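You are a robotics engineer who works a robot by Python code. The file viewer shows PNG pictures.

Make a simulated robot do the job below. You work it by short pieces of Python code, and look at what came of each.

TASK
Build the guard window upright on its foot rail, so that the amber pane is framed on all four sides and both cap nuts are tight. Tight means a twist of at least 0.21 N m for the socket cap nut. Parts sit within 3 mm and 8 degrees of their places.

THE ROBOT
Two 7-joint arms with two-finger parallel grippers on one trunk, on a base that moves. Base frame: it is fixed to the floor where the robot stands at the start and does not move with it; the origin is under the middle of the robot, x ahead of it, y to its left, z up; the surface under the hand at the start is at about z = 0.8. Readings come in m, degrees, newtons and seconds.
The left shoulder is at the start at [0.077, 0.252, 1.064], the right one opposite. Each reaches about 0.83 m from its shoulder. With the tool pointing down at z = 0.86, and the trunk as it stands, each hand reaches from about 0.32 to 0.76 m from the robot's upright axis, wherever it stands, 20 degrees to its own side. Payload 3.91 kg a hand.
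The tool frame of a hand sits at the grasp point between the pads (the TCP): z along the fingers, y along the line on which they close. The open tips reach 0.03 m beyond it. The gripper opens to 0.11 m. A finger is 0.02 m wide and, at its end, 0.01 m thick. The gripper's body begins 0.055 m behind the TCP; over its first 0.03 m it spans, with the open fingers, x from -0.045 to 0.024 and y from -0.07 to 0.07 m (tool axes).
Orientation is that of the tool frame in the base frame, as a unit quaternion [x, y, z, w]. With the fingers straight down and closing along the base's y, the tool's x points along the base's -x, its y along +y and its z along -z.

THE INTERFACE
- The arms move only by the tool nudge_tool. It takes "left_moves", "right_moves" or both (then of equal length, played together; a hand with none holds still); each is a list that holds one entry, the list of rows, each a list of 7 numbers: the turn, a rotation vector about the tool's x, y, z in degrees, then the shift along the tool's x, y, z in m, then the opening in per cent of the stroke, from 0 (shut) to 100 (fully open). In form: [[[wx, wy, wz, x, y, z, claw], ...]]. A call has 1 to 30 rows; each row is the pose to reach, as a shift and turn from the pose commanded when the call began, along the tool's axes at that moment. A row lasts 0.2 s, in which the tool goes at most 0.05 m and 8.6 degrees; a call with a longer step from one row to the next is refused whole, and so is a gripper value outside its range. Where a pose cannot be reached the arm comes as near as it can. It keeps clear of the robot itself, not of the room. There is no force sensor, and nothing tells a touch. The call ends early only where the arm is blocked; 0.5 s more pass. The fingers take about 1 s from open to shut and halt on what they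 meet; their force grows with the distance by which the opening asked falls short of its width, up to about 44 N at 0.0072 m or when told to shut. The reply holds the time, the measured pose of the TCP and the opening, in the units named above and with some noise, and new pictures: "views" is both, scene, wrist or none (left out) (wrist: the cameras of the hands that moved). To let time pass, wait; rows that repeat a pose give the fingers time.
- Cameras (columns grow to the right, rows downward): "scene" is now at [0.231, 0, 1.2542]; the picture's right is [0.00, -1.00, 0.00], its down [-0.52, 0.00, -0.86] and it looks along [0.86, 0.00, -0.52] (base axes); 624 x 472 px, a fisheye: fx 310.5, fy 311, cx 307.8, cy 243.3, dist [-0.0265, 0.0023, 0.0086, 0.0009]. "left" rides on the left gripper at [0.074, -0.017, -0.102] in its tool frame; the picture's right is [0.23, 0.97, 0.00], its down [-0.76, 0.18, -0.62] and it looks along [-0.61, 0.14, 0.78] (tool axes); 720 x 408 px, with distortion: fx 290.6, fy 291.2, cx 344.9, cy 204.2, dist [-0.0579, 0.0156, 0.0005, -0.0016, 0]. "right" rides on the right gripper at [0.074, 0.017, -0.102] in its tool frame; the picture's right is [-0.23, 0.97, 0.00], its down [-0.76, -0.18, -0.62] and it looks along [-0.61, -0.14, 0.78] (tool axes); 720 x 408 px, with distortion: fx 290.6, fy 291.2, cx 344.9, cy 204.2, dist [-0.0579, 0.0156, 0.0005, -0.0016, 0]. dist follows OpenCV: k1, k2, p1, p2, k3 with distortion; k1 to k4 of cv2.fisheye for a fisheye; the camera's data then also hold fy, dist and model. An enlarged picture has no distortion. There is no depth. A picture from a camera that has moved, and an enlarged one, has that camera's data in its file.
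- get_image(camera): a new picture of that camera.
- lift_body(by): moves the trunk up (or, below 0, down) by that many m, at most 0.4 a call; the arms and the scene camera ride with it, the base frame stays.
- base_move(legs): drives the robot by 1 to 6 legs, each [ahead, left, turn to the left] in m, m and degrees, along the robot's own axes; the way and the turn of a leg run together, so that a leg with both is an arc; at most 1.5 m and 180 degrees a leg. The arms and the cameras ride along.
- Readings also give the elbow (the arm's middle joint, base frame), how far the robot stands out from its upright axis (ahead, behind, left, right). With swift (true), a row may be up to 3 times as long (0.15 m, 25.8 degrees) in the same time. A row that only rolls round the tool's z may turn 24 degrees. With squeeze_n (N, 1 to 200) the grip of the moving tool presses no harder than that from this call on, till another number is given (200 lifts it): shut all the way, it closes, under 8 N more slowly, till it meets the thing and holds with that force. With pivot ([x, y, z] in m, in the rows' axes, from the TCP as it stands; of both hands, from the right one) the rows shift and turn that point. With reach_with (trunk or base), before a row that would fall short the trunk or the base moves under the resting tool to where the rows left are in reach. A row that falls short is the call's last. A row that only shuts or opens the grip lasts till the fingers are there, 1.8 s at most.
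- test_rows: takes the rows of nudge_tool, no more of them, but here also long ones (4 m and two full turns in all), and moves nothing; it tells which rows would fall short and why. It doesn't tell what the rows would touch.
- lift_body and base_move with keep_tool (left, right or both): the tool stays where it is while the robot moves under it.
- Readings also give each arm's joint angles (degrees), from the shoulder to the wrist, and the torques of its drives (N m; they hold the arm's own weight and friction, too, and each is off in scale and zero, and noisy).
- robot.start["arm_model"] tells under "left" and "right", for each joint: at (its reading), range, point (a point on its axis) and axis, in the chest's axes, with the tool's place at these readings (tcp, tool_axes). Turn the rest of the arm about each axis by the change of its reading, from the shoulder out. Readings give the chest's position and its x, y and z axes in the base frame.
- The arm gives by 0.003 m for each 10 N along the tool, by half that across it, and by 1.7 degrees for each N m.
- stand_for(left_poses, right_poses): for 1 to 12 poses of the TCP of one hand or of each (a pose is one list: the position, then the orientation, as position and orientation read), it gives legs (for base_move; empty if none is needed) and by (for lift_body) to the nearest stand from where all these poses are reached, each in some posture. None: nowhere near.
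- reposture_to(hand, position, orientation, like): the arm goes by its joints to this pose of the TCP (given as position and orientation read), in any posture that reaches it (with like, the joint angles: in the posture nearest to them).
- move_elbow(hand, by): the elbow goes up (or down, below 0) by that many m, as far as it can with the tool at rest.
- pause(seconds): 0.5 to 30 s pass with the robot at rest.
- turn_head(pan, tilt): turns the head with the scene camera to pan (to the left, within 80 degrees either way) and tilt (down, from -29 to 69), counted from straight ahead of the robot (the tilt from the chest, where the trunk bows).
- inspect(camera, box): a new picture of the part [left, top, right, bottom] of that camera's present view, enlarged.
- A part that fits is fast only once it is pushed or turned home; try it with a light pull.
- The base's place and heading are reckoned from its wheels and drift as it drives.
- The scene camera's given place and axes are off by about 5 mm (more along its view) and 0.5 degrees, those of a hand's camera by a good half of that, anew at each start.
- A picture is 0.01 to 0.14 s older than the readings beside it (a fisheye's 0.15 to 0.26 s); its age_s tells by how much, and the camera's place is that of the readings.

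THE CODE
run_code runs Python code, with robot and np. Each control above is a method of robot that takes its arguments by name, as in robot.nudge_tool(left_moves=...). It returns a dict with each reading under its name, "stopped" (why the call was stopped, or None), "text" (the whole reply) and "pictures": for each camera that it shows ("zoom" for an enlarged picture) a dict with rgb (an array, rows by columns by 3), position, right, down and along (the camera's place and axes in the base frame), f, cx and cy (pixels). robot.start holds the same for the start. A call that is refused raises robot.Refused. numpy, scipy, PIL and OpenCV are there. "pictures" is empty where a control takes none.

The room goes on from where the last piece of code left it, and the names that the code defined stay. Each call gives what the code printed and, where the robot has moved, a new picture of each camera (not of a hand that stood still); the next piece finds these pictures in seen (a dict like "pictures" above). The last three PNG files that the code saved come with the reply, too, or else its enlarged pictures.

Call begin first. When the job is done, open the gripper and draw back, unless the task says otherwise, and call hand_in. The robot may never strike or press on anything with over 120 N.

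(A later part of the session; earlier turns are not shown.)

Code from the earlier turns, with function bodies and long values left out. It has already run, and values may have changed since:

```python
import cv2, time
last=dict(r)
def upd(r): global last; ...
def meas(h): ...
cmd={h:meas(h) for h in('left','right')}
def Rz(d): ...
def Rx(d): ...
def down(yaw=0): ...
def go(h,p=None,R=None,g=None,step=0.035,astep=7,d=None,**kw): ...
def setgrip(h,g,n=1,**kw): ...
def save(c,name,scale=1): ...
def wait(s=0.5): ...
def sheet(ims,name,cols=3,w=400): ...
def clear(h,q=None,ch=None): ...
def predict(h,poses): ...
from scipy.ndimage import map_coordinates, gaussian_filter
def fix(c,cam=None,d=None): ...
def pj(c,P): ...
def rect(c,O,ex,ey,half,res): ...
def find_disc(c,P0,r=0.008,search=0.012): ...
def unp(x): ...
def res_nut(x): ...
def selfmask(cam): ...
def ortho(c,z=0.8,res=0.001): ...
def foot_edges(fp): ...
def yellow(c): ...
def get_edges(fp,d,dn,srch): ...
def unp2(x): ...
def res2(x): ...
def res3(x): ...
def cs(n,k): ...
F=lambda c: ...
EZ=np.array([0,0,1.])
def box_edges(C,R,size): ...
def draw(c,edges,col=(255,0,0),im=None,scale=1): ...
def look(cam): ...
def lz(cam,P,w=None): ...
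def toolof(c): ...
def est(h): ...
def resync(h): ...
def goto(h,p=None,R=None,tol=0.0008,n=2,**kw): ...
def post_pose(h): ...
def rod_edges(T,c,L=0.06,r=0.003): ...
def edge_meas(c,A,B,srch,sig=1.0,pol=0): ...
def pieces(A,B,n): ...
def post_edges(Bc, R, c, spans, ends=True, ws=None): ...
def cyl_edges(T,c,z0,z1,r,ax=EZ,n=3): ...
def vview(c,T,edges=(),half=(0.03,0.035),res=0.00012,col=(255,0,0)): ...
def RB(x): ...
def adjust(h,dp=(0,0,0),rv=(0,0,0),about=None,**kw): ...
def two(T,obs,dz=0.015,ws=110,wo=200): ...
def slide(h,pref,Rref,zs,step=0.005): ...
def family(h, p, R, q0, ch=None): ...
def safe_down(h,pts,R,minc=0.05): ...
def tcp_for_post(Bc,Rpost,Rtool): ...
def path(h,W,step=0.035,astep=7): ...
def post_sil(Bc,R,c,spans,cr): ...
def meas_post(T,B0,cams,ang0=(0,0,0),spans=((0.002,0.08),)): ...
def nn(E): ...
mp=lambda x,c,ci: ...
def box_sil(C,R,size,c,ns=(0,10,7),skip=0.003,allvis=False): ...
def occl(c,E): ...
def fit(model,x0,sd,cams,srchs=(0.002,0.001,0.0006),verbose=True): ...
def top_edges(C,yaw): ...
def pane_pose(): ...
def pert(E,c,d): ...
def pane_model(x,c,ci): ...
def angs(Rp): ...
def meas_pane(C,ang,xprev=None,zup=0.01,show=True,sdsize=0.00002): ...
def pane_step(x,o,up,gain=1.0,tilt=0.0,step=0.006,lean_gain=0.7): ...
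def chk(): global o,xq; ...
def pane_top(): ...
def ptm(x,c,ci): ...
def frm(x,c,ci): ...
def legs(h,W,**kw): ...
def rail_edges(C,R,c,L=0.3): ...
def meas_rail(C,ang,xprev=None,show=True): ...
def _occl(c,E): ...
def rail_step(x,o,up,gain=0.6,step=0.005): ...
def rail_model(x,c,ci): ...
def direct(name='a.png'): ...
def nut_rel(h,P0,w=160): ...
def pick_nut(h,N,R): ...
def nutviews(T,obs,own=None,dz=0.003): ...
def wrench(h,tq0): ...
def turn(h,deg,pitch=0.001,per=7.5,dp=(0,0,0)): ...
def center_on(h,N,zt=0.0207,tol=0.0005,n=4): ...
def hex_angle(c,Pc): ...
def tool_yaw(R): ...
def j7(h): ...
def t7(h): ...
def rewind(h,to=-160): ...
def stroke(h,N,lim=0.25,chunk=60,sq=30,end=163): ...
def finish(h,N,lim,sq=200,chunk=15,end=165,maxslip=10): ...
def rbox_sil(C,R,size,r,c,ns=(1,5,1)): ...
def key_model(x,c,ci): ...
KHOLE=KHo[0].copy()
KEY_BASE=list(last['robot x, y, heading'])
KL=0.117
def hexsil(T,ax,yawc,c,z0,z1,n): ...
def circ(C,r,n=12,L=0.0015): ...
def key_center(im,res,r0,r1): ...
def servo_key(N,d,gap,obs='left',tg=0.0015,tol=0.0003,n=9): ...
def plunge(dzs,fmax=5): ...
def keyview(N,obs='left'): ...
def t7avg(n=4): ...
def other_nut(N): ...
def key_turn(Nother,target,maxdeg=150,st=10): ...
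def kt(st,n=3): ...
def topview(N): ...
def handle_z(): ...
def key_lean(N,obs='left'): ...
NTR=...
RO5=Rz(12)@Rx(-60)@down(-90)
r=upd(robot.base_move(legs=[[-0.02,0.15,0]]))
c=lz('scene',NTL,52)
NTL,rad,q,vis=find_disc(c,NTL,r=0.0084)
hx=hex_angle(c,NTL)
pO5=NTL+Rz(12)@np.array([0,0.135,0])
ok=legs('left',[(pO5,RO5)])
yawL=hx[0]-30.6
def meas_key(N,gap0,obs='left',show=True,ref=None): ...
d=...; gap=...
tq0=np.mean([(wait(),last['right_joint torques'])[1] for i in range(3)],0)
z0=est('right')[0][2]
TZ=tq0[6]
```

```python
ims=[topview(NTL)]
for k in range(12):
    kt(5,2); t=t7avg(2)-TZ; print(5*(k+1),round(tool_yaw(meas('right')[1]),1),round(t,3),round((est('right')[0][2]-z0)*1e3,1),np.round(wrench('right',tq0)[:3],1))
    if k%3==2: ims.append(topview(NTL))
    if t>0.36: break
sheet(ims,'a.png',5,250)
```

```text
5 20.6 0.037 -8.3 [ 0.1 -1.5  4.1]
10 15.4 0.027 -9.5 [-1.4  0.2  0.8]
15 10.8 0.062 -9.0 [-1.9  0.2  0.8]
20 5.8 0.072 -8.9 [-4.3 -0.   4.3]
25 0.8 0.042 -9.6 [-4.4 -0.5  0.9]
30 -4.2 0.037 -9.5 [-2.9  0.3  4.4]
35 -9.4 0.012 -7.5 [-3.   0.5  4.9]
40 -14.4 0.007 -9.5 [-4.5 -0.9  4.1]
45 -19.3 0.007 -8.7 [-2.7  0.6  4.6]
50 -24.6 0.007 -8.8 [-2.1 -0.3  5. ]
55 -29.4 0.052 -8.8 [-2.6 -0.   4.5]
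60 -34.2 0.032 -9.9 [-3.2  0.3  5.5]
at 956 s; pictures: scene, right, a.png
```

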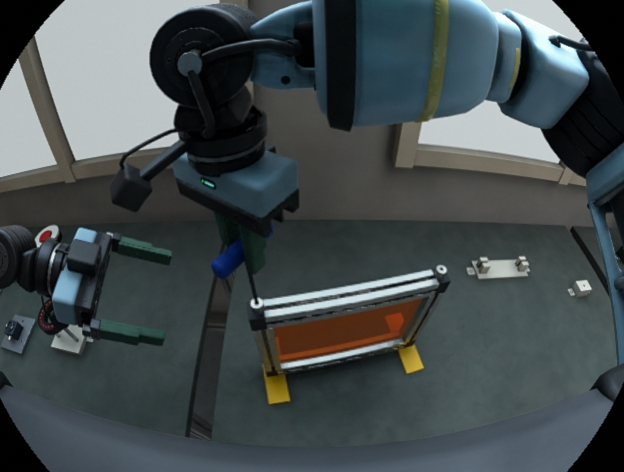

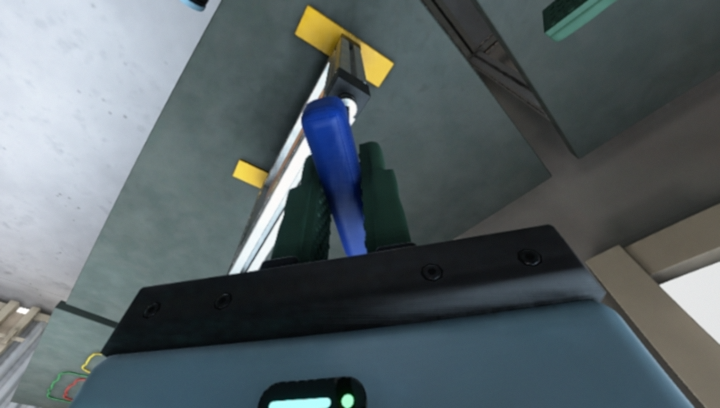

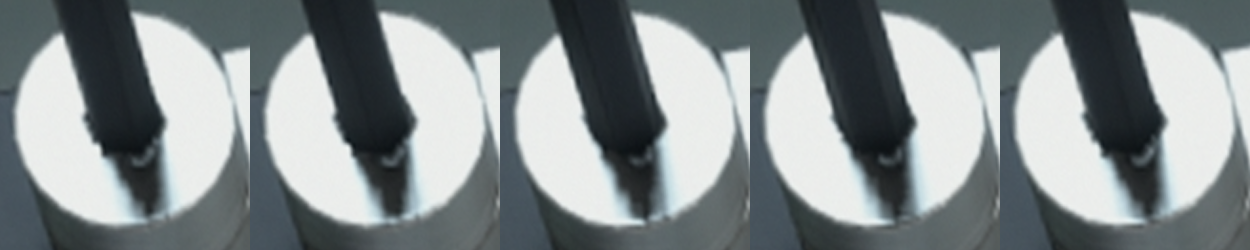

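```python
for i in range(4):
    adjust('right',[0,0,0.0025],step=0.001); print(round((est('right')[0][2]-z0)*1e3,1),np.round(wrench('right',tq0)[:3],1))
resync('right'); go('right',d=[0,0,0.04],step=0.01,quiet=True)
legs('right',[(np.array([0.45,0.02,1.22]),down(-60))])
c=lz('scene',NTL,52); NTL,rad,q,vis=find_disc(c,NTL,r=0.0084); print(NTL,hex_angle(c,NTL))
resync('left')
W=[(np.array([0.40,0.47,1.14]),RO5),(np.array([0.40,0.42,1.14]),down(-70)),(NTL+[0,0,0.075],down(30))]
print(predict('left',path('left',W))); legs('left',W)
```

```text
-8.5 [-3.1 -0.9  0.5]
-5.7 [-2.9 -0.2  0.7]
-2.7 [-2.8 -0.5  0.3]
-0.1 [-3.1 -0.1  0.6]
right [0.4505 0.0217 1.2214] [144.6, 45.1, -97.4, 96.8, -64.7, 103.5, -67.0] [0.25, -0.1985, 1.3277] (np.float64(0.222), 'hand', 'rodR')
[0.3657 0.3264 1.0402] (np.float64(56.26221880370743), np.float64(0.6067810559439298))
(((np.float64(0.11), 'hand', 'rodL'), np.float64(0.0), 28), array([134.,  25., -94., 113., 111., -87., 117.]), np.float64(0.0), 11)
left [0.3653 0.3265 1.1166] [131.0, 24.6, -92.3, 113.2, 109.6, -88.6, 117.6] [0.3252, 0.6328, 1.3046] (np.float64(0.111), 'hand', 'rodL')
at 973 s; pictures: scene, right, left, 2334_zoom.png
```

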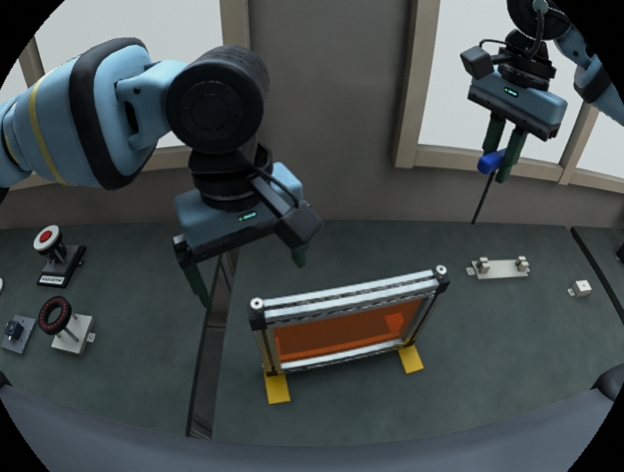

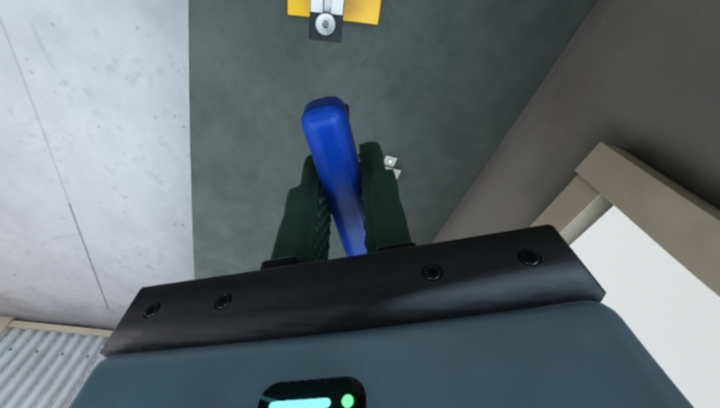

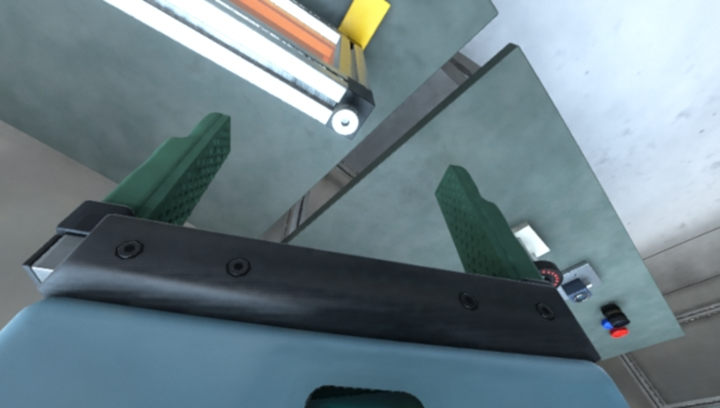

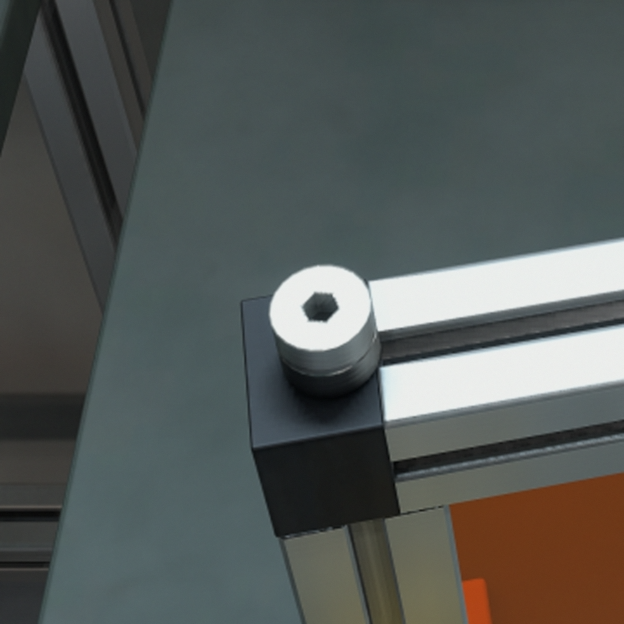

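```python
def tavg(h,n=2):
    t=[t7(h)]
    for i in range(n-1): wait(); t.append(t7(h))
    return float(np.mean(t))
def baseline(h,n=10):
    out=[]
    for k in range(n):
        turn(h,10,pitch=0,per=5); out.append((j7(h),t7(h),tavg(h,2)))
    turn(h,-10*n,pitch=0,per=20); wait(); return np.array(out)
setgrip('left',30,n=3,quiet=True)
BL={'left':baseline('left')}; print(BL['left'].T, BL['left'][:,2].mean(), BL['left'][:,2].std())
def hex_in_tool(h,N):
    c=lz(h,N,160); p,R=toolof(c); Pc,rad,q,_=find_disc(c,N,r=0.0084,search=0.003); a,s=hex_angle(c,Pc)
    return a,s,(a-tool_yaw(R))%60,R.T@(Pc-p),q,c
def tighten(h,N,target,steps=12,st=10,zt=0.0185,regrip=True,per=5):
    if regrip:
        resync(h); goto(h,N+[0,0,zt+0.012],cmd[h][1],n=0,step=0.01); N=center_on(h,N,zt=zt,n=5)
        if N is None: return None
        setgrip(h,20,n=2,quiet=True); setgrip(h,0,squeeze_n=10,quiet=True); setgrip(h,0,n=3,squeeze_n=200,quiet=True); wait()
    z=BL[h][:,2].mean(); a,s,rel,off,q,c=hex_in_tool(h,N); tot=0; print('start hex',round(a,1),np.round(off*1e3,1))
    for k in range(steps):
        r=turn(h,st,per=per,pitch=0.0005); t1=t7(h)-z; t=tavg(h,2)-z; a2,s,rel2,off,q,c=hex_in_tool(h,N); slip=(rel2-rel+30)%60-30; rel=rel2; tot+=(a-a2+30)%60-30; a=a2
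        print('j7',j7(h),'net',round(t1,2),round(t,3),'hex',round(a,1),round(s,2),'nut turned',round(tot,1),'slip',round(slip,1),'off',np.round(off[:2]*1e3,1),'w',last[h+'_gripper_width'])
        if t>target or r.get('bad') or j7(h)>160: break
    save(c,'a.png'); return N
NTL2=tighten('left',NTL,0.30,steps=10)
```

```text
[[-107.8    -98.3    -88.6    -79.2    -68.8    -59.1    -49.3    -39.6    -30.2    -20.1  ]
 [  -0.06    -0.11    -0.09    -0.1     -0.06    -0.08    -0.      -0.04    -0.08    -0.02 ]
 [  -0.065   -0.095   -0.075   -0.065   -0.055   -0.085   -0.035   -0.06    -0.08    -0.04 ]] -0.0655 0.018090052515125542
left at [0.3654 0.3251 1.0708] err [-0.3 -1.3  0.1] [0.14 0.04 0.03] w 0.0324 q [128.7, 24.5, -94.6, 115.8, 105.1, -85.8, 119.7] clear 0.066
doubt [ 0.0009  0.0027 -0.012 ] 0.00822348841169372 0.9861111111111112
at 997 s; pictures: scene, left, b.png
```

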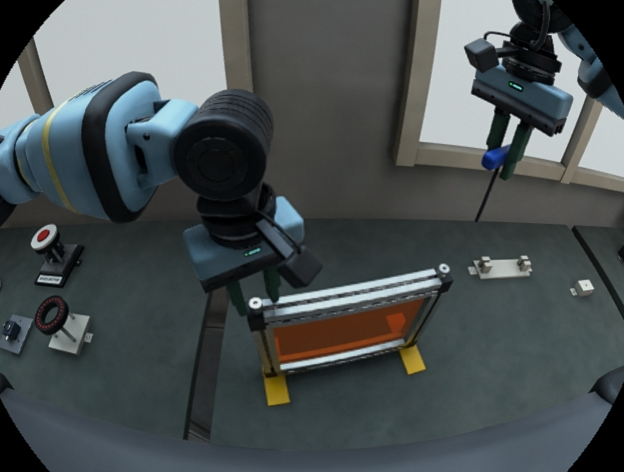

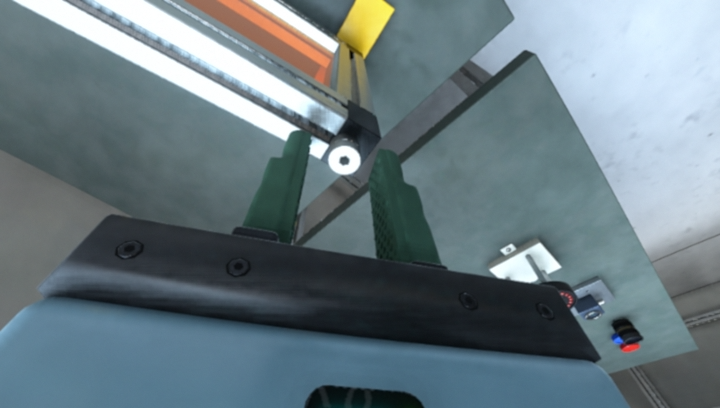

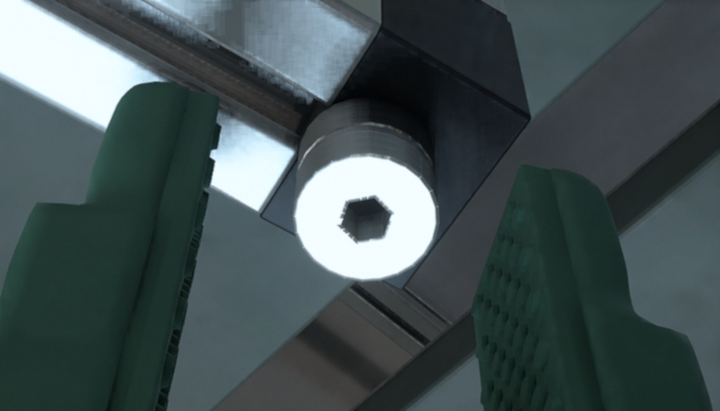

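```python
def tighten(h,N,target,steps=12,st=10,zt=0.0185,regrip=True,per=5):
    if regrip:
        resync(h); Pc,p,Rt,rad,q,c=nut_rel(h,N); goto(h,Pc+[0,0,zt+0.002],cmd[h][1],n=0,step=0.006); N=center_on(h,N,zt=zt,n=5)
        if N is None: return None
        setgrip(h,20,n=2,quiet=True); setgrip(h,0,squeeze_n=10,quiet=True); setgrip(h,0,n=3,squeeze_n=200,quiet=True); wait()
    z=BL[h][:,2].mean(); a,s,rel,off,q,c=hex_in_tool(h,N); tot=0; print('start hex',round(a,1),np.round(off*1e3,1),round(t7(h)-z,2))
    for k in range(steps):
        r=turn(h,st,per=per,pitch=0.0005); t1=t7(h)-z; t=tavg(h,2)-z; a2,s,rel2,off,q,c=hex_in_tool(h,N); slip=(rel2-rel+30)%60-30; rel=rel2; tot+=(a-a2+30)%60-30; a=a2
        print('j7',j7(h),'net',round(t1,2),round(t,3),'hex',round(a,1),round(s,2),'nut turned',round(tot,1),'slip',round(slip,1),'off',np.round(off[:2]*1e3,1),'w',last[h+'_gripper_width'])
        if t>target or r.get('bad') or j7(h)>160: break
    save(c,'a.png'); return N
NTL2=tighten('left',NTL,0.32,steps=10)
```

```text
left at [0.3657 0.3276 1.0599] err [-0.5 -0.1 -0.8] [-0.13  0.01 -0.04] w 0.0324 q [127.7, 24.9, -95.4, 116.4, 103.7, -85.2, 119.7] clear 0.056
 centred [-0.3 -0.3 -0.1] nut [0.367  0.3281 1.0402] tilt 0.24
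start hex 56.1 [ 0.3 -0.  18.7] 0.03
j7 -110.0 net 0.14 0.106 hex 46.0 0.35 nut turned 10.2 slip -0.4 off [ 0.2 -0. ] w 0.0159
j7 -99.8 net 0.26 0.196 hex 39.3 0.37 nut turned 16.8 slip 3.3 off [0.5 0. ] w 0.0159
j7 -90.2 net 0.2 0.156 hex 38.8 0.34 nut turned 17.3 slip 9.5 off [ 0.6 -0. ] w 0.0158
j7 -80.5 net 0.27 0.22 hex 38.5 0.35 nut turned 17.6 slip 9.7 off [-0.2  0. ] w 0.0158
j7 -70.2 net 0.27 0.22 hex 33.7 0.32 nut turned 22.4 slip 5.4 off [ 0.4 -0.2] w 0.0159
j7 -60.6 net 0.24 0.17 hex 33.3 0.35 nut turned 22.8 slip 9.3 off [-0.7 -0. ] w 0.016
j7 -50.6 net 0.2 0.176 hex 33.9 0.39 nut turned 22.2 slip 11.0 off [-0.2 -0.1] w 0.016
j7 -40.8 net 0.18 0.14 hex 33.2 0.44 nut turned 23.0 slip 9.3 off [-0.7 -0. ] w 0.0155
j7 -31.0 net 0.1 0.1 hex 33.0 0.48 nut turned 23.1 slip 9.6 off [-0.6  0. ] w 0.0154
j7 -21.0 net 0.33 0.246 hex 28.8 0.54 nut turned 27.3 slip 5.9 off [-0.9  0.1] w 0.0154
at 1017 s; pictures: scene, left, a.png
```

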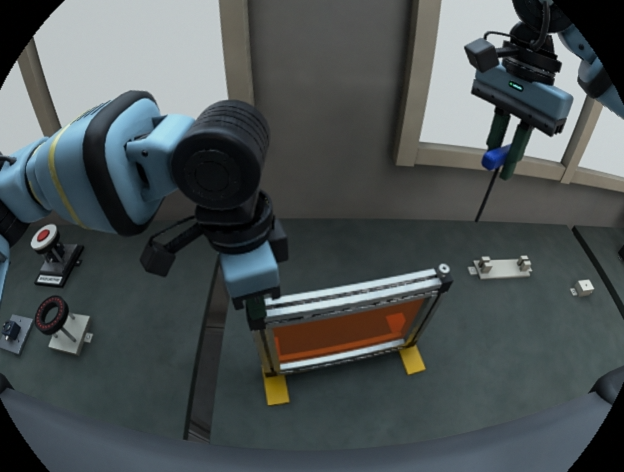

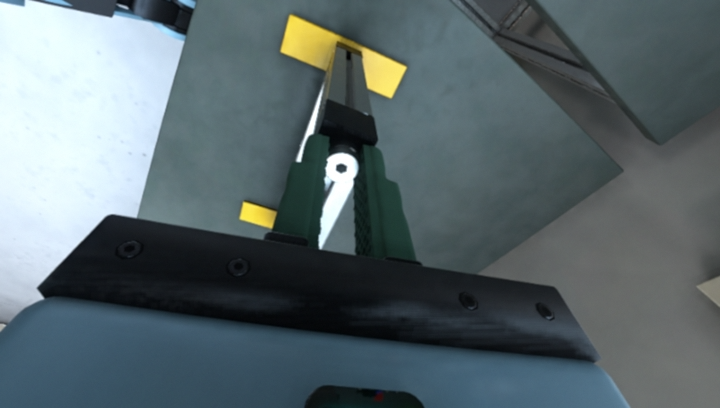

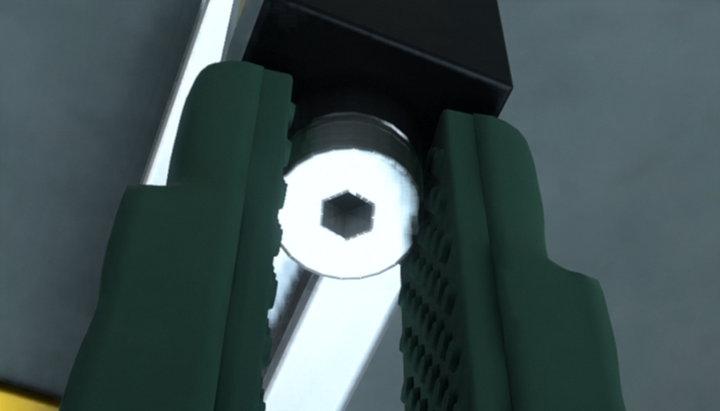

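```python
NTL2=tighten('left',NTL2,0.40,steps=14,regrip=False,per=7.5,st=7.5)
```

```text
start hex 28.8 [-0.9  0.1 20.5] 0.17
j7 -13.8 net 0.33 0.22 hex 24.2 0.49 nut turned 4.6 slip 2.7 off [-0.4 -0. ] w 0.0155
j7 -6.2 net 0.31 0.21 hex 21.8 0.45 nut turned 7.0 slip 5.2 off [-0.7  0. ] w 0.0159
j7 1.2 net 0.29 0.28 hex 21.3 0.46 nut turned 7.5 slip 6.9 off [-0.1 -0.1] w 0.0161
j7 8.7 net 0.23 0.196 hex 20.7 0.46 nut turned 8.1 slip 7.1 off [-0.6 -0. ] w 0.0162
j7 16.1 net 0.19 0.136 hex 20.4 0.49 nut turned 8.4 slip 7.0 off [-0.9  0.1] w 0.0159
j7 23.6 net 0.16 0.106 hex 20.9 0.51 nut turned 7.8 slip 8.2 off [-1.5  0.3] w 0.0159
j7 30.9 net 0.17 0.16 hex 20.5 0.44 nut turned 8.3 slip 6.9 off [-0.9  0.2] w 0.0158
j7 38.1 net 0.27 0.246 hex 20.0 0.39 nut turned 8.7 slip 7.0 off [-0.4  0.2] w 0.0158
j7 45.6 net 0.29 0.246 hex 19.7 0.35 nut turned 9.1 slip 7.4 off [ 0.2 -0.1] w 0.0159
j7 53.0 net 0.29 0.22 hex 20.5 0.32 nut turned 8.3 slip 8.3 off [ 1.1 -0. ] w 0.0163
j7 60.4 net 0.28 0.19 hex 19.6 0.39 nut turned 9.1 slip 6.8 off [0.6 0.1] w 0.0164
j7 67.8 net 0.21 0.176 hex 22.3 0.52 nut turned 6.5 slip 10.2 off [ 4.6 -0.6] w 0.0164
j7 75.5 net 0.23 0.176 hex 18.7 0.65 nut turned 10.1 slip 3.7 off [ 5.1 -0.8] w 0.0163
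j7 83.2 net 0.2 0.146 hex 14.4 0.57 nut turned 14.4 slip 3.2 off [ 3.8 -0.7] w 0.0158
at 1032 s; pictures: scene, left, a.png
```

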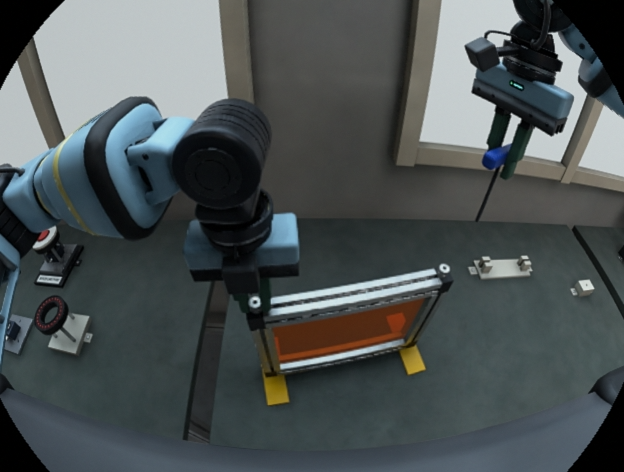

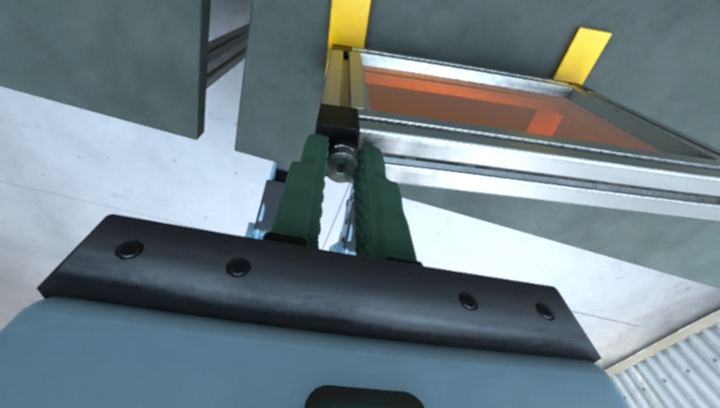

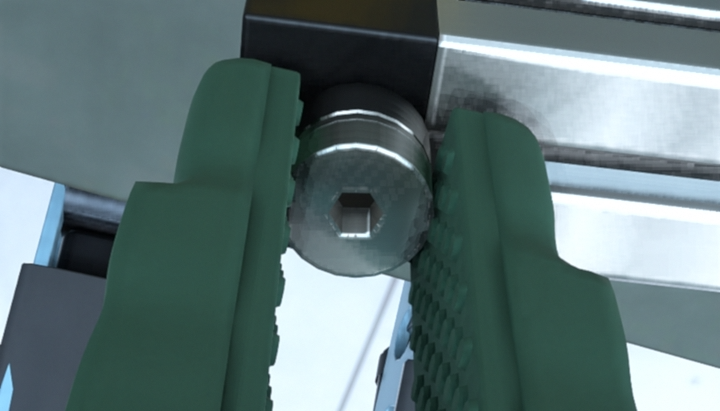

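```python
setgrip('left',0,squeeze_n=8,quiet=True); setgrip('left',30,n=3,quiet=True); resync('left'); go('left',d=[0,0,0.04],step=0.012,quiet=True); turn('left',-120,pitch=0,per=20)
legs('left',[(np.array([0.46,0.46,1.17]),down(-40))])
c=lz('scene',NTL,52); NTL,rad,q,vis=find_disc(c,NTL,r=0.0084); print(NTL,hex_angle(c,NTL)); HEXL=hex_angle(c,NTL)[0]
resync('right'); legs('right',[(np.array([0.48,-0.08,1.22]),down(-90))])
x_,y_,h_=last['robot x, y, heading']
r=upd(robot.base_move(legs=[[KEY_BASE[0]-x_,KEY_BASE[1]-y_,0]])); print(r['stopped'],last['robot x, y, heading']); wait(); resync('right'); resync('left'); print(cmd['right'][0],cmd['left'][0])
r=upd(robot.lift_body(by=-0.05)); wait(); resync('right'); resync('left'); print(cmd['right'][0],cmd['left'][0],last['chest position'])
upd(robot.turn_head(pan=-50,tilt=40))
```

```text
left [0.4606 0.461  1.1707] [133.6, 39.4, -89.3, 98.5, 109.2, -101.5, 20.5] [0.289, 0.71, 1.2924] (np.float64(0.219), 'hand', 'rodL')
[0.3668 0.3267 1.0402] (np.float64(18.490694604902714), np.float64(0.5630913790720907))
right [ 0.4792 -0.0811  1.2198] [145.7, 52.2, -101.5, 87.4, -69.9, 106.7, -53.8] [0.2271, -0.2299, 1.3089] (np.float64(0.256), 'hand', 'rodR')
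None [0.0, 0.0137, -0.5]
[ 0.4904 -0.3376  1.219 ] [0.4761 0.2023 1.1696]
[ 0.4901 -0.3383  1.1688] [0.4774 0.2023 1.1196] [0.0465, 0.0127, 1.1418]
at 1047 s; pictures: scene, right, left, 2511_zoom.png
```

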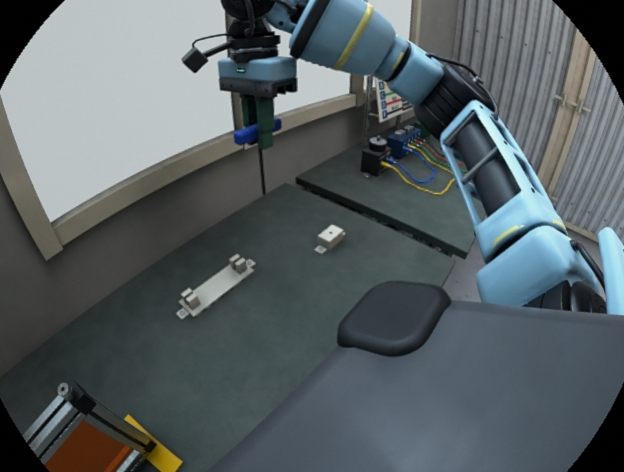

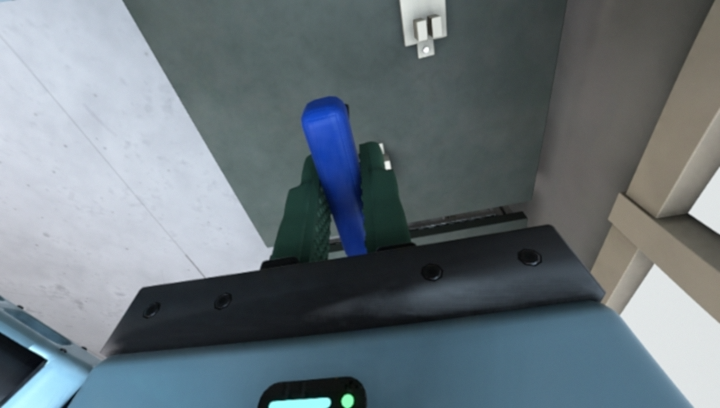

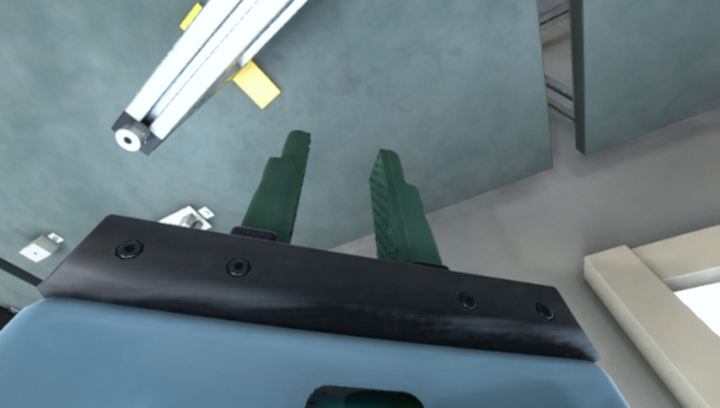

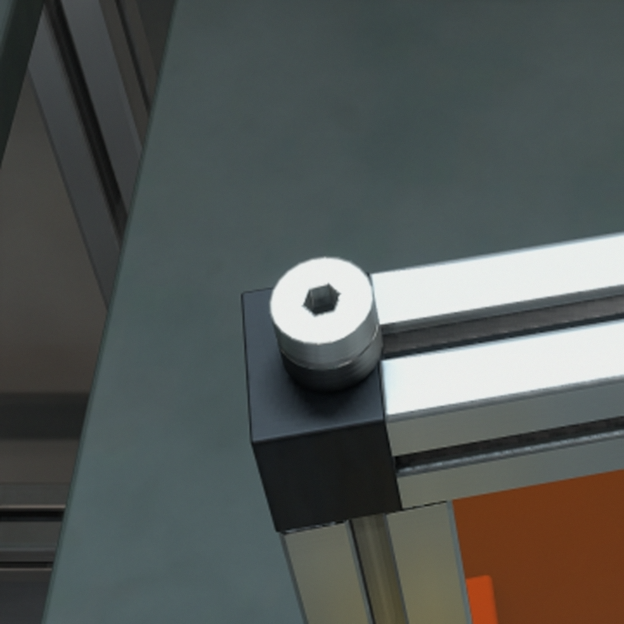

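```python
RO6=Rx(-48)@down(-92)
print(predict('left',path('left',[(np.array([0.56,0.03,1.12]),RO6)])))
legs('left',[(np.array([0.56,0.03,1.12]),RO6)]); setgrip('left',100,n=3,quiet=True)
legs('right',[(np.array([0.46,-0.52,1.05]),down(-90)),(np.array([0.455,-0.56,0.975]),down(-90))],step=0.025)
def find_hole(c,P0):
    im,P=rect(c,P0,[0,-1,0],[-1,0,0],0.009,0.0001); g=gaussian_filter(im.astype(float).mean(2),1); m=(g<(np.percentile(g,75)+g.min())/2).astype(np.uint8)
    n,lab,st,cen=cv2.connectedComponentsWithStats(m); k=min(range(1,n),key=lambda k:np.linalg.norm(cen[k]-90)+(1e3 if st[k,4]<1500 else 0))
    return P[lab==k].mean(0),2*np.sqrt(st[k,4]/np.pi)*0.1,im
out=[find_hole(lz(cam,KHOLE,w),KHOLE) for cam,w in(('right',120),('scene',52),('left',120))]
for o_ in out: print(o_[:2])
save(np.hstack([o_[2] for o_ in out]),'a.png')
```

```text
(((np.float64(0.017), 'upper', 'rodL'), np.float64(0.0), 37), array([109.,  24., -56.,  84., 104., -78., -33.]), np.float64(0.0), 5)
left [0.5605 0.0303 1.1179] [108.6, 24.3, -56.7, 84.5, 103.4, -77.6, -32.7] [0.3798, 0.3761, 1.1064] (np.float64(0.02), 'upper', 'rodL')
right [ 0.4548 -0.5601  0.9759] [128.4, 80.3, -97.9, 86.8, -88.3, 93.3, -83.8] [0.1422, -0.5609, 1.1482] (np.float64(0.417), 'upper', 'rodR')
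(array([ 0.5064, -0.5595,  0.8274]), np.float64(7.468642745161097))
(array([ 0.5068, -0.5608,  0.8274]), np.float64(7.080073507826268))
(array([ 0.5056, -0.5621,  0.8274]), np.float64(6.471232388528441))
at 1056 s; pictures: scene, right, left, a.png
```

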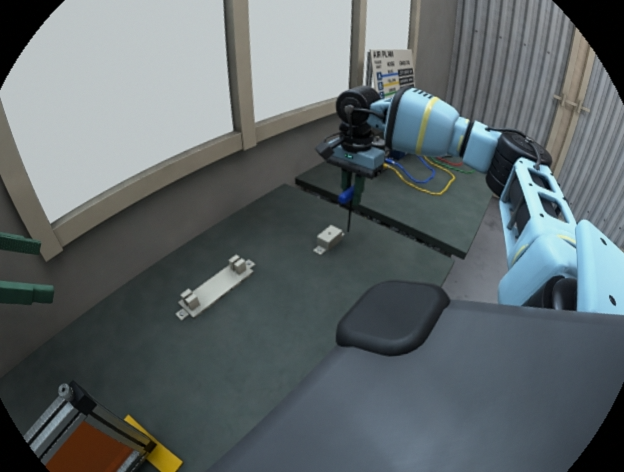

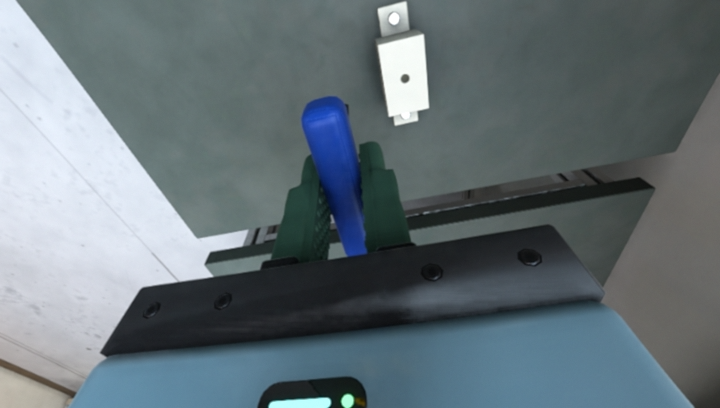

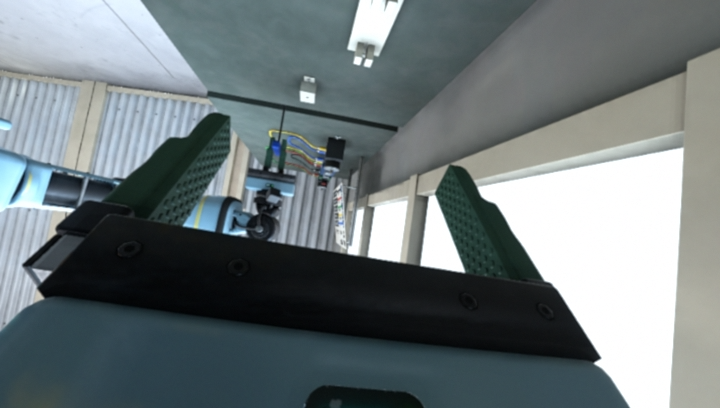

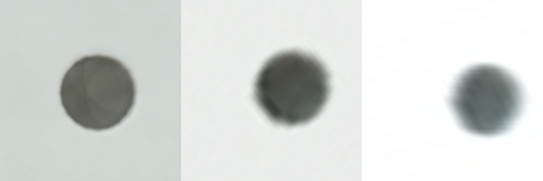

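```python
print(last['left_joint torques'])
upd(robot.move_elbow(hand='left',by=0.10)); wait(); resync('left'); print(last['left_elbow'],clear('left'))
upd(robot.turn_head(pan=35,tilt=45))
for k,P in(('R',NTR),('L',NTL)):
    c=lz('scene',P,52); Pc,rad,q,vis=find_disc(c,P,r=0.0084); print(k,Pc,(Pc-P)*1e3,rad,q,hex_angle(c,Pc))
save(look('scene'),'a.png')
upd(robot.turn_head(pan=-50,tilt=40))
```

```text
[20.05, 0.44, 6.38, 1.59, 0.38, 0.72, 0.06]
[0.3609, 0.4044, 1.2078] (np.float64(0.114), 'upper', 'rodL')
R [0.4128 0.0745 1.0402] [-7.517  13.5406  0.    ] 0.008852526935141575 0.2361111111111111 (np.float64(9.31834002227715), np.float64(0.11080793516977717))
L [0.3676 0.3263 1.0402] [ 0.8059 -0.4012  0.    ] 0.00833028328505428 0.6666666666666666 (np.float64(17.178386615325987), np.float64(0.51497221327834))
at 1062 s; pictures: scene, a.png
```

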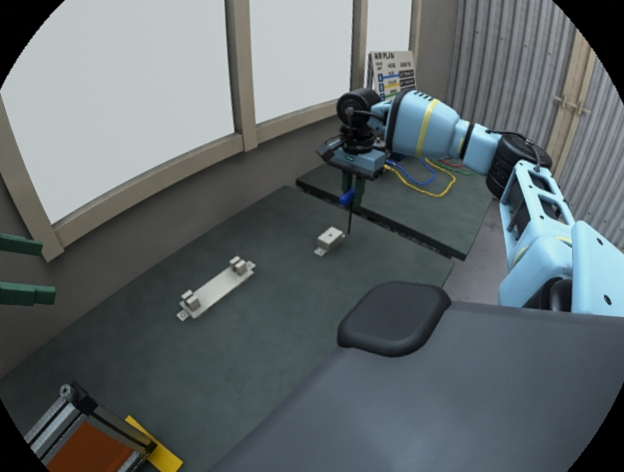

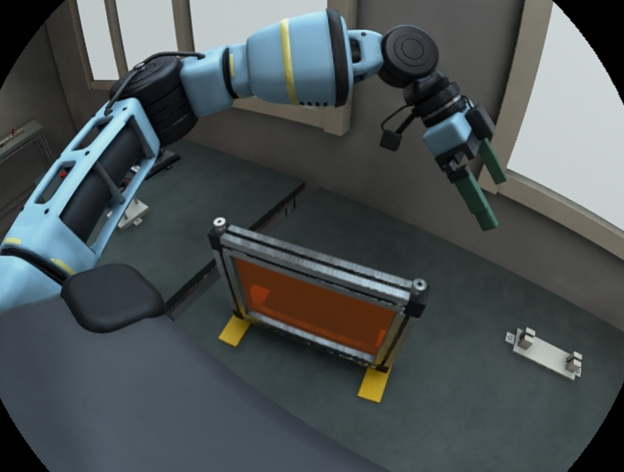

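```python
import inspect as _insp
print(KHOLE, KL, NTR, NTL)
print(cmd['right'] if isinstance(cmd,dict) else cmd)
print(meas('right'))
print(last.keys())
```

```text
[ 0.5065 -0.5588  0.8274] 0.117 [0.4203 0.0609 1.0402] [0.3668 0.3267 1.0402]
(array([ 0.4548, -0.5601,  0.9759]), array([[ 0.0019,  1.    ,  0.0018],
       [ 1.    , -0.0019,  0.0002],
       [ 0.0002,  0.0018, -1.    ]]))
(array([ 0.4545, -0.5588,  0.9766]), array([[ 0.0028,  1.    ,  0.    ],
       [ 1.    , -0.0028,  0.    ],
       [ 0.    ,  0.    , -1.    ]]))
dict_keys(['stopped', 'text', 't', 'left_position', 'left_orientation', 'left_gripper_width', 'left_joint angles', 'left_joint torques', 'left_elbow', 'right_position', 'right_orientation', 'right_gripper_width', 'right_joint angles', 'right_joint torques', 'right_elbow', 'trunk travel left (down, up)', 'robot x, y, heading', 'stands out', 'chest position', 'chest axes', 'head pan, tilt', 'cut short', 'pictures', 'left hand out of reach, approached as far as the arm can', "left joints allow a turn about the tool's z of", 'right hand out of reach, approached as far as the arm can', "right joints allow a turn about the tool's z of", 'stopped in leg 1'])
at 1062 s; pictures: none, as the robot has not moved
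```

```python
KHOLE=np.array([0.5065,-0.5600,0.8274])
resync('right')
print(cmd['right'][0])
goto('right',np.array([0.5065,-0.56,0.8274+KL+0.010])+np.array([0,0,0])*0 if False else cmd['right'][0]*[1,1,0]+[0,0,0.8274+KL+0.012],down(-90),step=0.008)
```

```text
[ 0.455  -0.5602  0.9762]
right at [ 0.455  -0.5608  0.9569] err [-0.  -0.7  0.5] [-0.23  0.26  0.11] w 0.0171 q [123.5, 80.1, -96.4, 86.5, -89.1, 90.4, -84.2] clear 0.418
at 1066 s; pictures: scene, right
```

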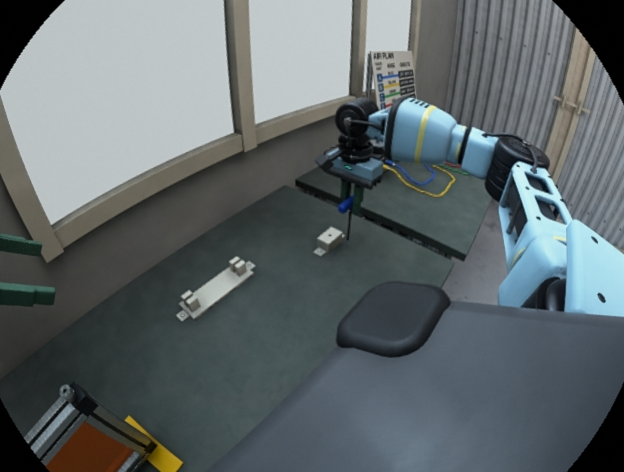

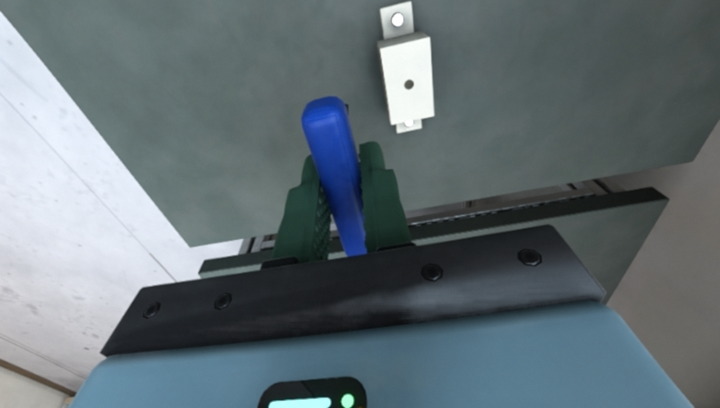

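```python
c=lz('right',KHOLE,120); Ph,dia,im=find_hole(c,KHOLE); p,R=toolof(c); print('hole',Ph,dia,'tool',p, 'rel',Ph-p)
c2=lz('scene',KHOLE,52); Ph2,dia2,im2=find_hole(c2,KHOLE); print(Ph2,dia2)
save(np.hstack([im,im2]),'b.png')
tgt=np.array([Ph[0],Ph[1],0])+np.array([0.0003,0.001,0.8274+KL+0.010])
print(tgt)
goto('right',tgt,down(-90),step=0.012)
keyview(KHOLE)
```

```text
hole [ 0.5056 -0.5597  0.8274] 7.517071969546821 tool [ 0.4551 -0.5611  0.9571] rel [ 0.0505  0.0014 -0.1297]
[ 0.5068 -0.5607  0.8274] 7.058460411838188
[ 0.5059 -0.5587  0.9544]
right at [ 0.5062 -0.5603  0.9546] err [ 0.3 -1.6  0.2] [-0.08  0.13  0.29] w 0.0171 q [121.6, 70.8, -95.4, 73.9, -88.4, 89.8, -87.5] clear 0.418
at 1070 s; pictures: scene, right, b.png, a.png
```

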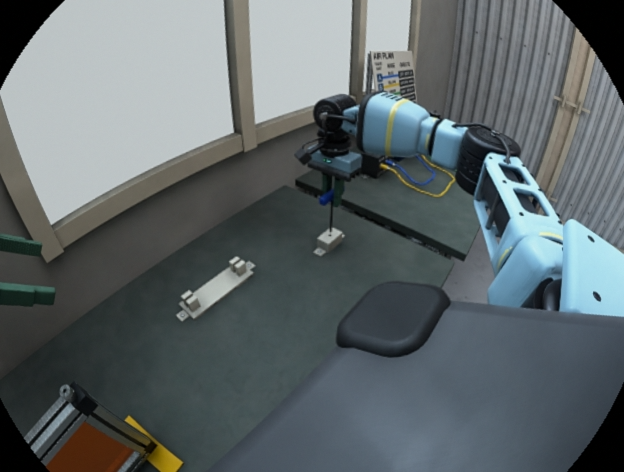

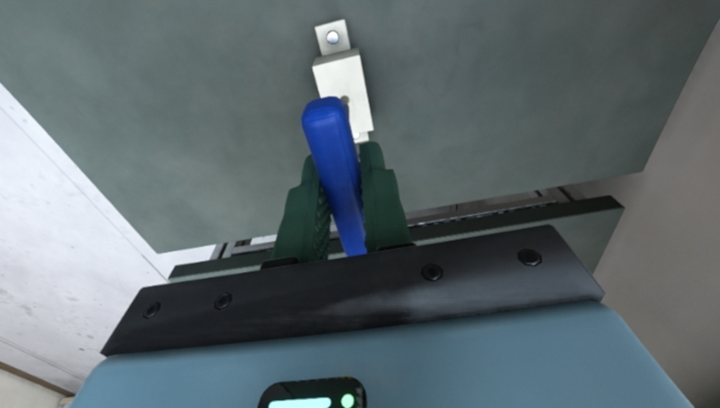

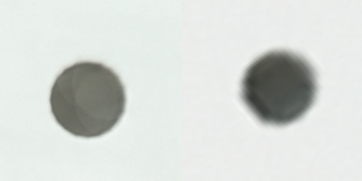

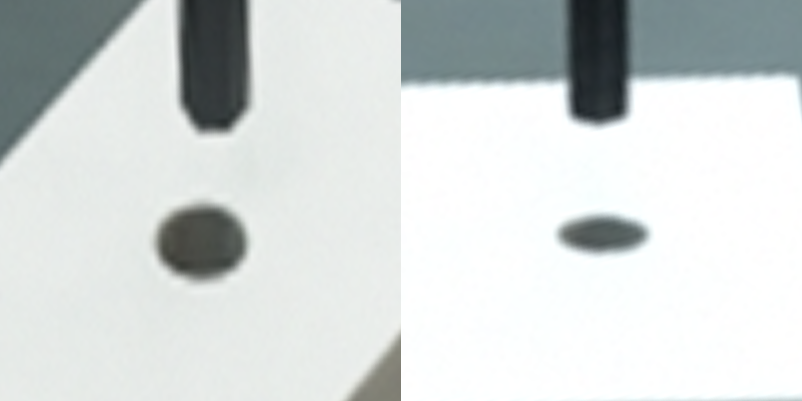

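```python
adjust('right',[-0.0001,0.002,-0.005],step=0.003); print(est('right')[0])
keyview(KHOLE); c=lz('right',KHOLE,100); save(c,'b.png')
```

```text
[ 0.5059 -0.558   0.9491]
at 1071 s; pictures: scene, right, a.png, b.png
```

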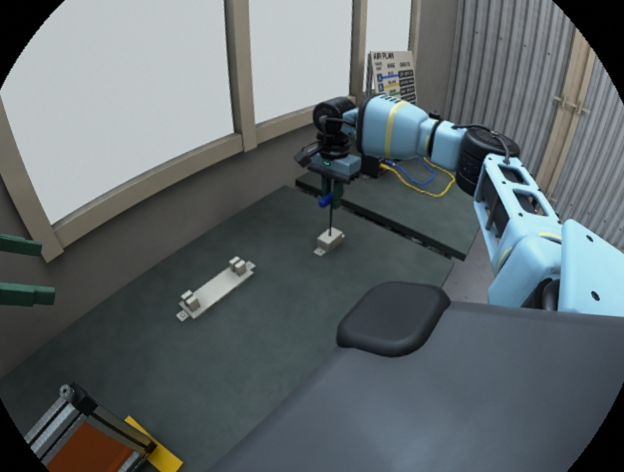

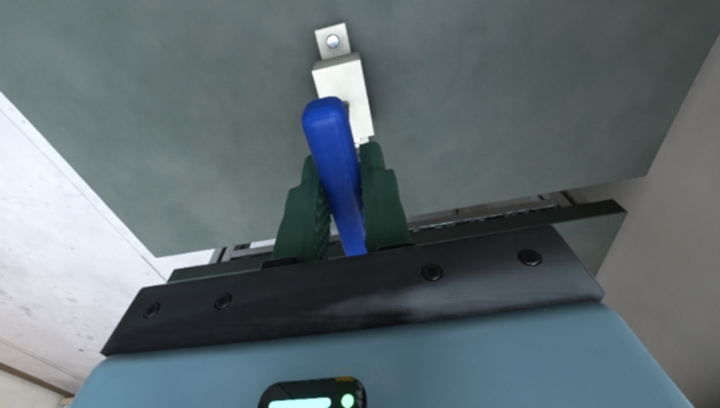

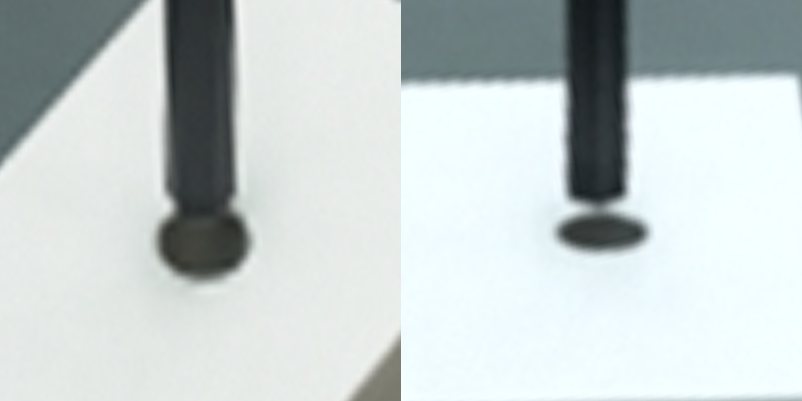

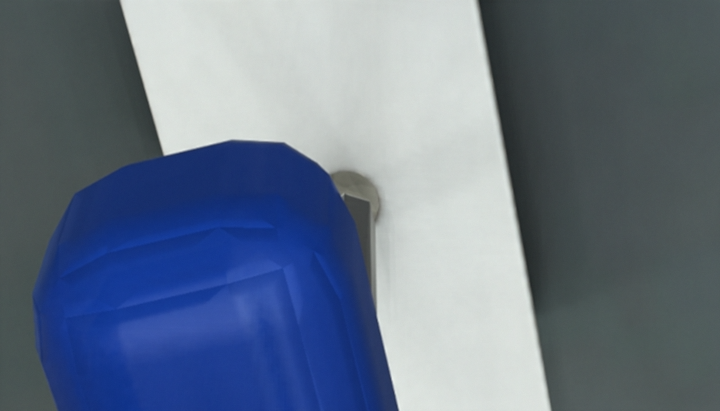

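```python
adjust('right',[-0.0003,0,-0.001],step=0.002)
tq0=np.array(last['right_joint torques']); z0=est('right')[0][2]; zc0=cmd['right'][0][2]; print(z0)
plunge([-0.002,-0.002,-0.002,-0.002,-0.003,-0.003],fmax=6)
keyview(KHOLE)
```

```text
0.9484279356058999
cmd -2.0 est -3.0 [ 1.83  0.2  -0.06 -0.02  0.32  0.02]
cmd -4.0 est -3.5 [ 1.14 -0.36 -0.03  0.12  0.22  0.04]
cmd -6.0 est -6.3 [ 2.08 -0.68 -0.    0.17  0.36  0.02]
cmd -8.0 est -8.4 [ 0.71 -0.3  -0.12  0.06  0.09 -0.  ]
cmd -11.0 est -11.7 [ 1.31 -0.28  0.12  0.03  0.24 -0.03]
cmd -14.0 est -13.8 [ 2.9  -0.14  0.28  0.03  0.54  0.03]
at 1081 s; pictures: scene, right, a.png
```

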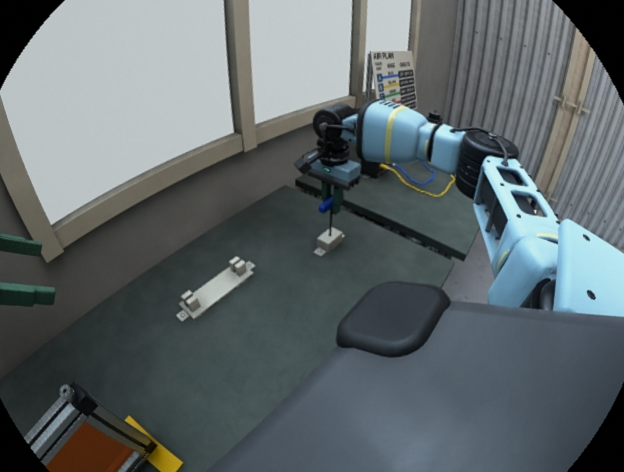

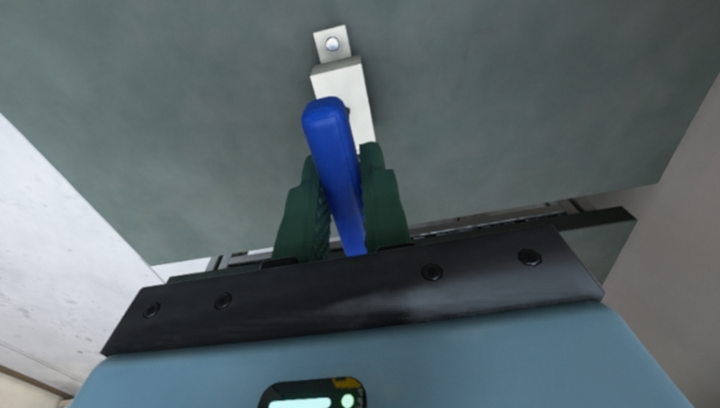

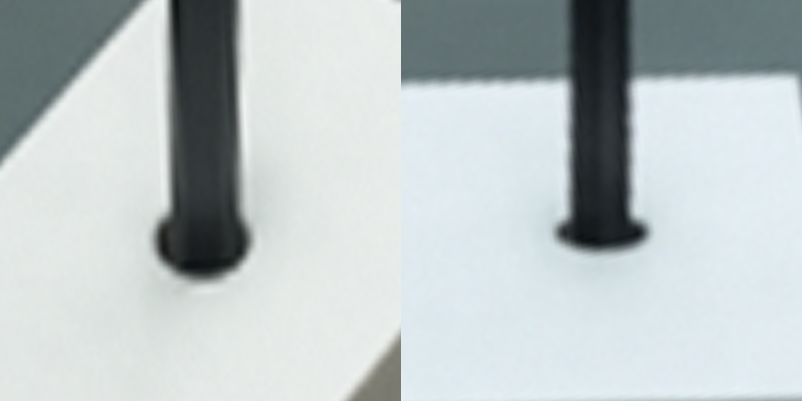

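```python
plunge([-0.004,-0.004,-0.003,-0.002,-0.001,-0.001,-0.001,-0.001,-0.001],fmax=2.0)
print(est('right')[0])
keyview(KHOLE)
```

```text
cmd -18.0 est -18.3 [ 2.44 -1.48 -0.02 -0.11  0.37  0.02]
cmd -22.0 est -22.8 [ 3.55 -0.47 -0.75  0.06  0.61  0.02]
cmd -25.0 est -24.6 [ 1.66  0.22  0.25 -0.02  0.32  0.03]
cmd -27.0 est -26.7 [ 1.79  0.36  0.06 -0.05  0.38  0.03]
cmd -28.0 est -27.3 [ 3.04  0.52  0.23 -0.11  0.58  0.01]
cmd -29.0 est -29.5 [ 3.15  0.26  0.   -0.05  0.58 -0.01]
cmd -30.0 est -29.6 [ 2.63  0.18 -0.09 -0.03  0.5   0.01]
cmd -31.0 est -31.7 [ 4.06 -0.04 -0.12 -0.    0.74  0.02]
cmd -32.0 est -32.3 [ 2.57 -0.1   0.96  0.06  0.47 -0.02]
[ 0.5066 -0.5579  0.9161]
at 1093 s; pictures: scene, right, a.png
```

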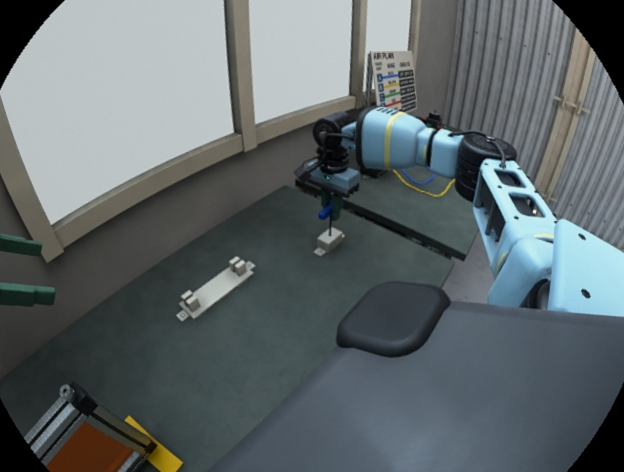

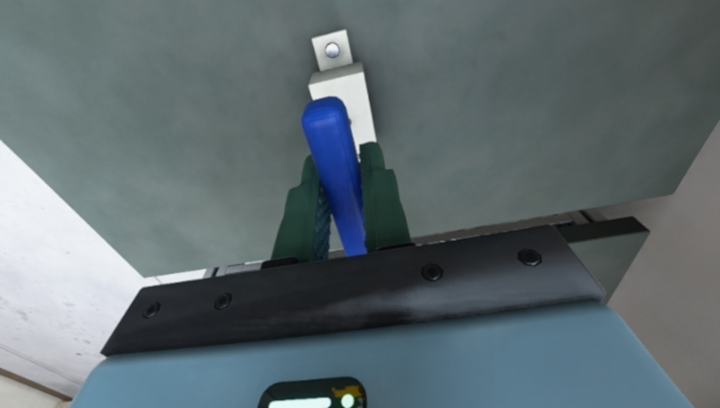

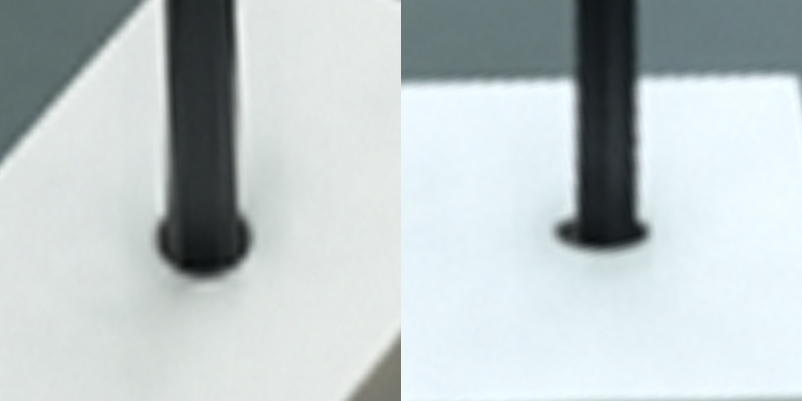

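```python
plunge([-0.0005],fmax=2.0)
setgrip('right',0,squeeze_n=6,quiet=True); wait()
for g in (18,21,25,32,45): setgrip('right',g,n=2,quiet=True)
wait(); print(last['right_gripper_width'])
c=lz('scene',KHOLE+[0,0,0.05],110); save(c,'b.png')
```

```text
cmd -32.5 est -31.4 [ 1.6   0.64  1.16 -0.13  0.33  0.03]
0.0491
at 1100 s; pictures: scene, right, b.png
```

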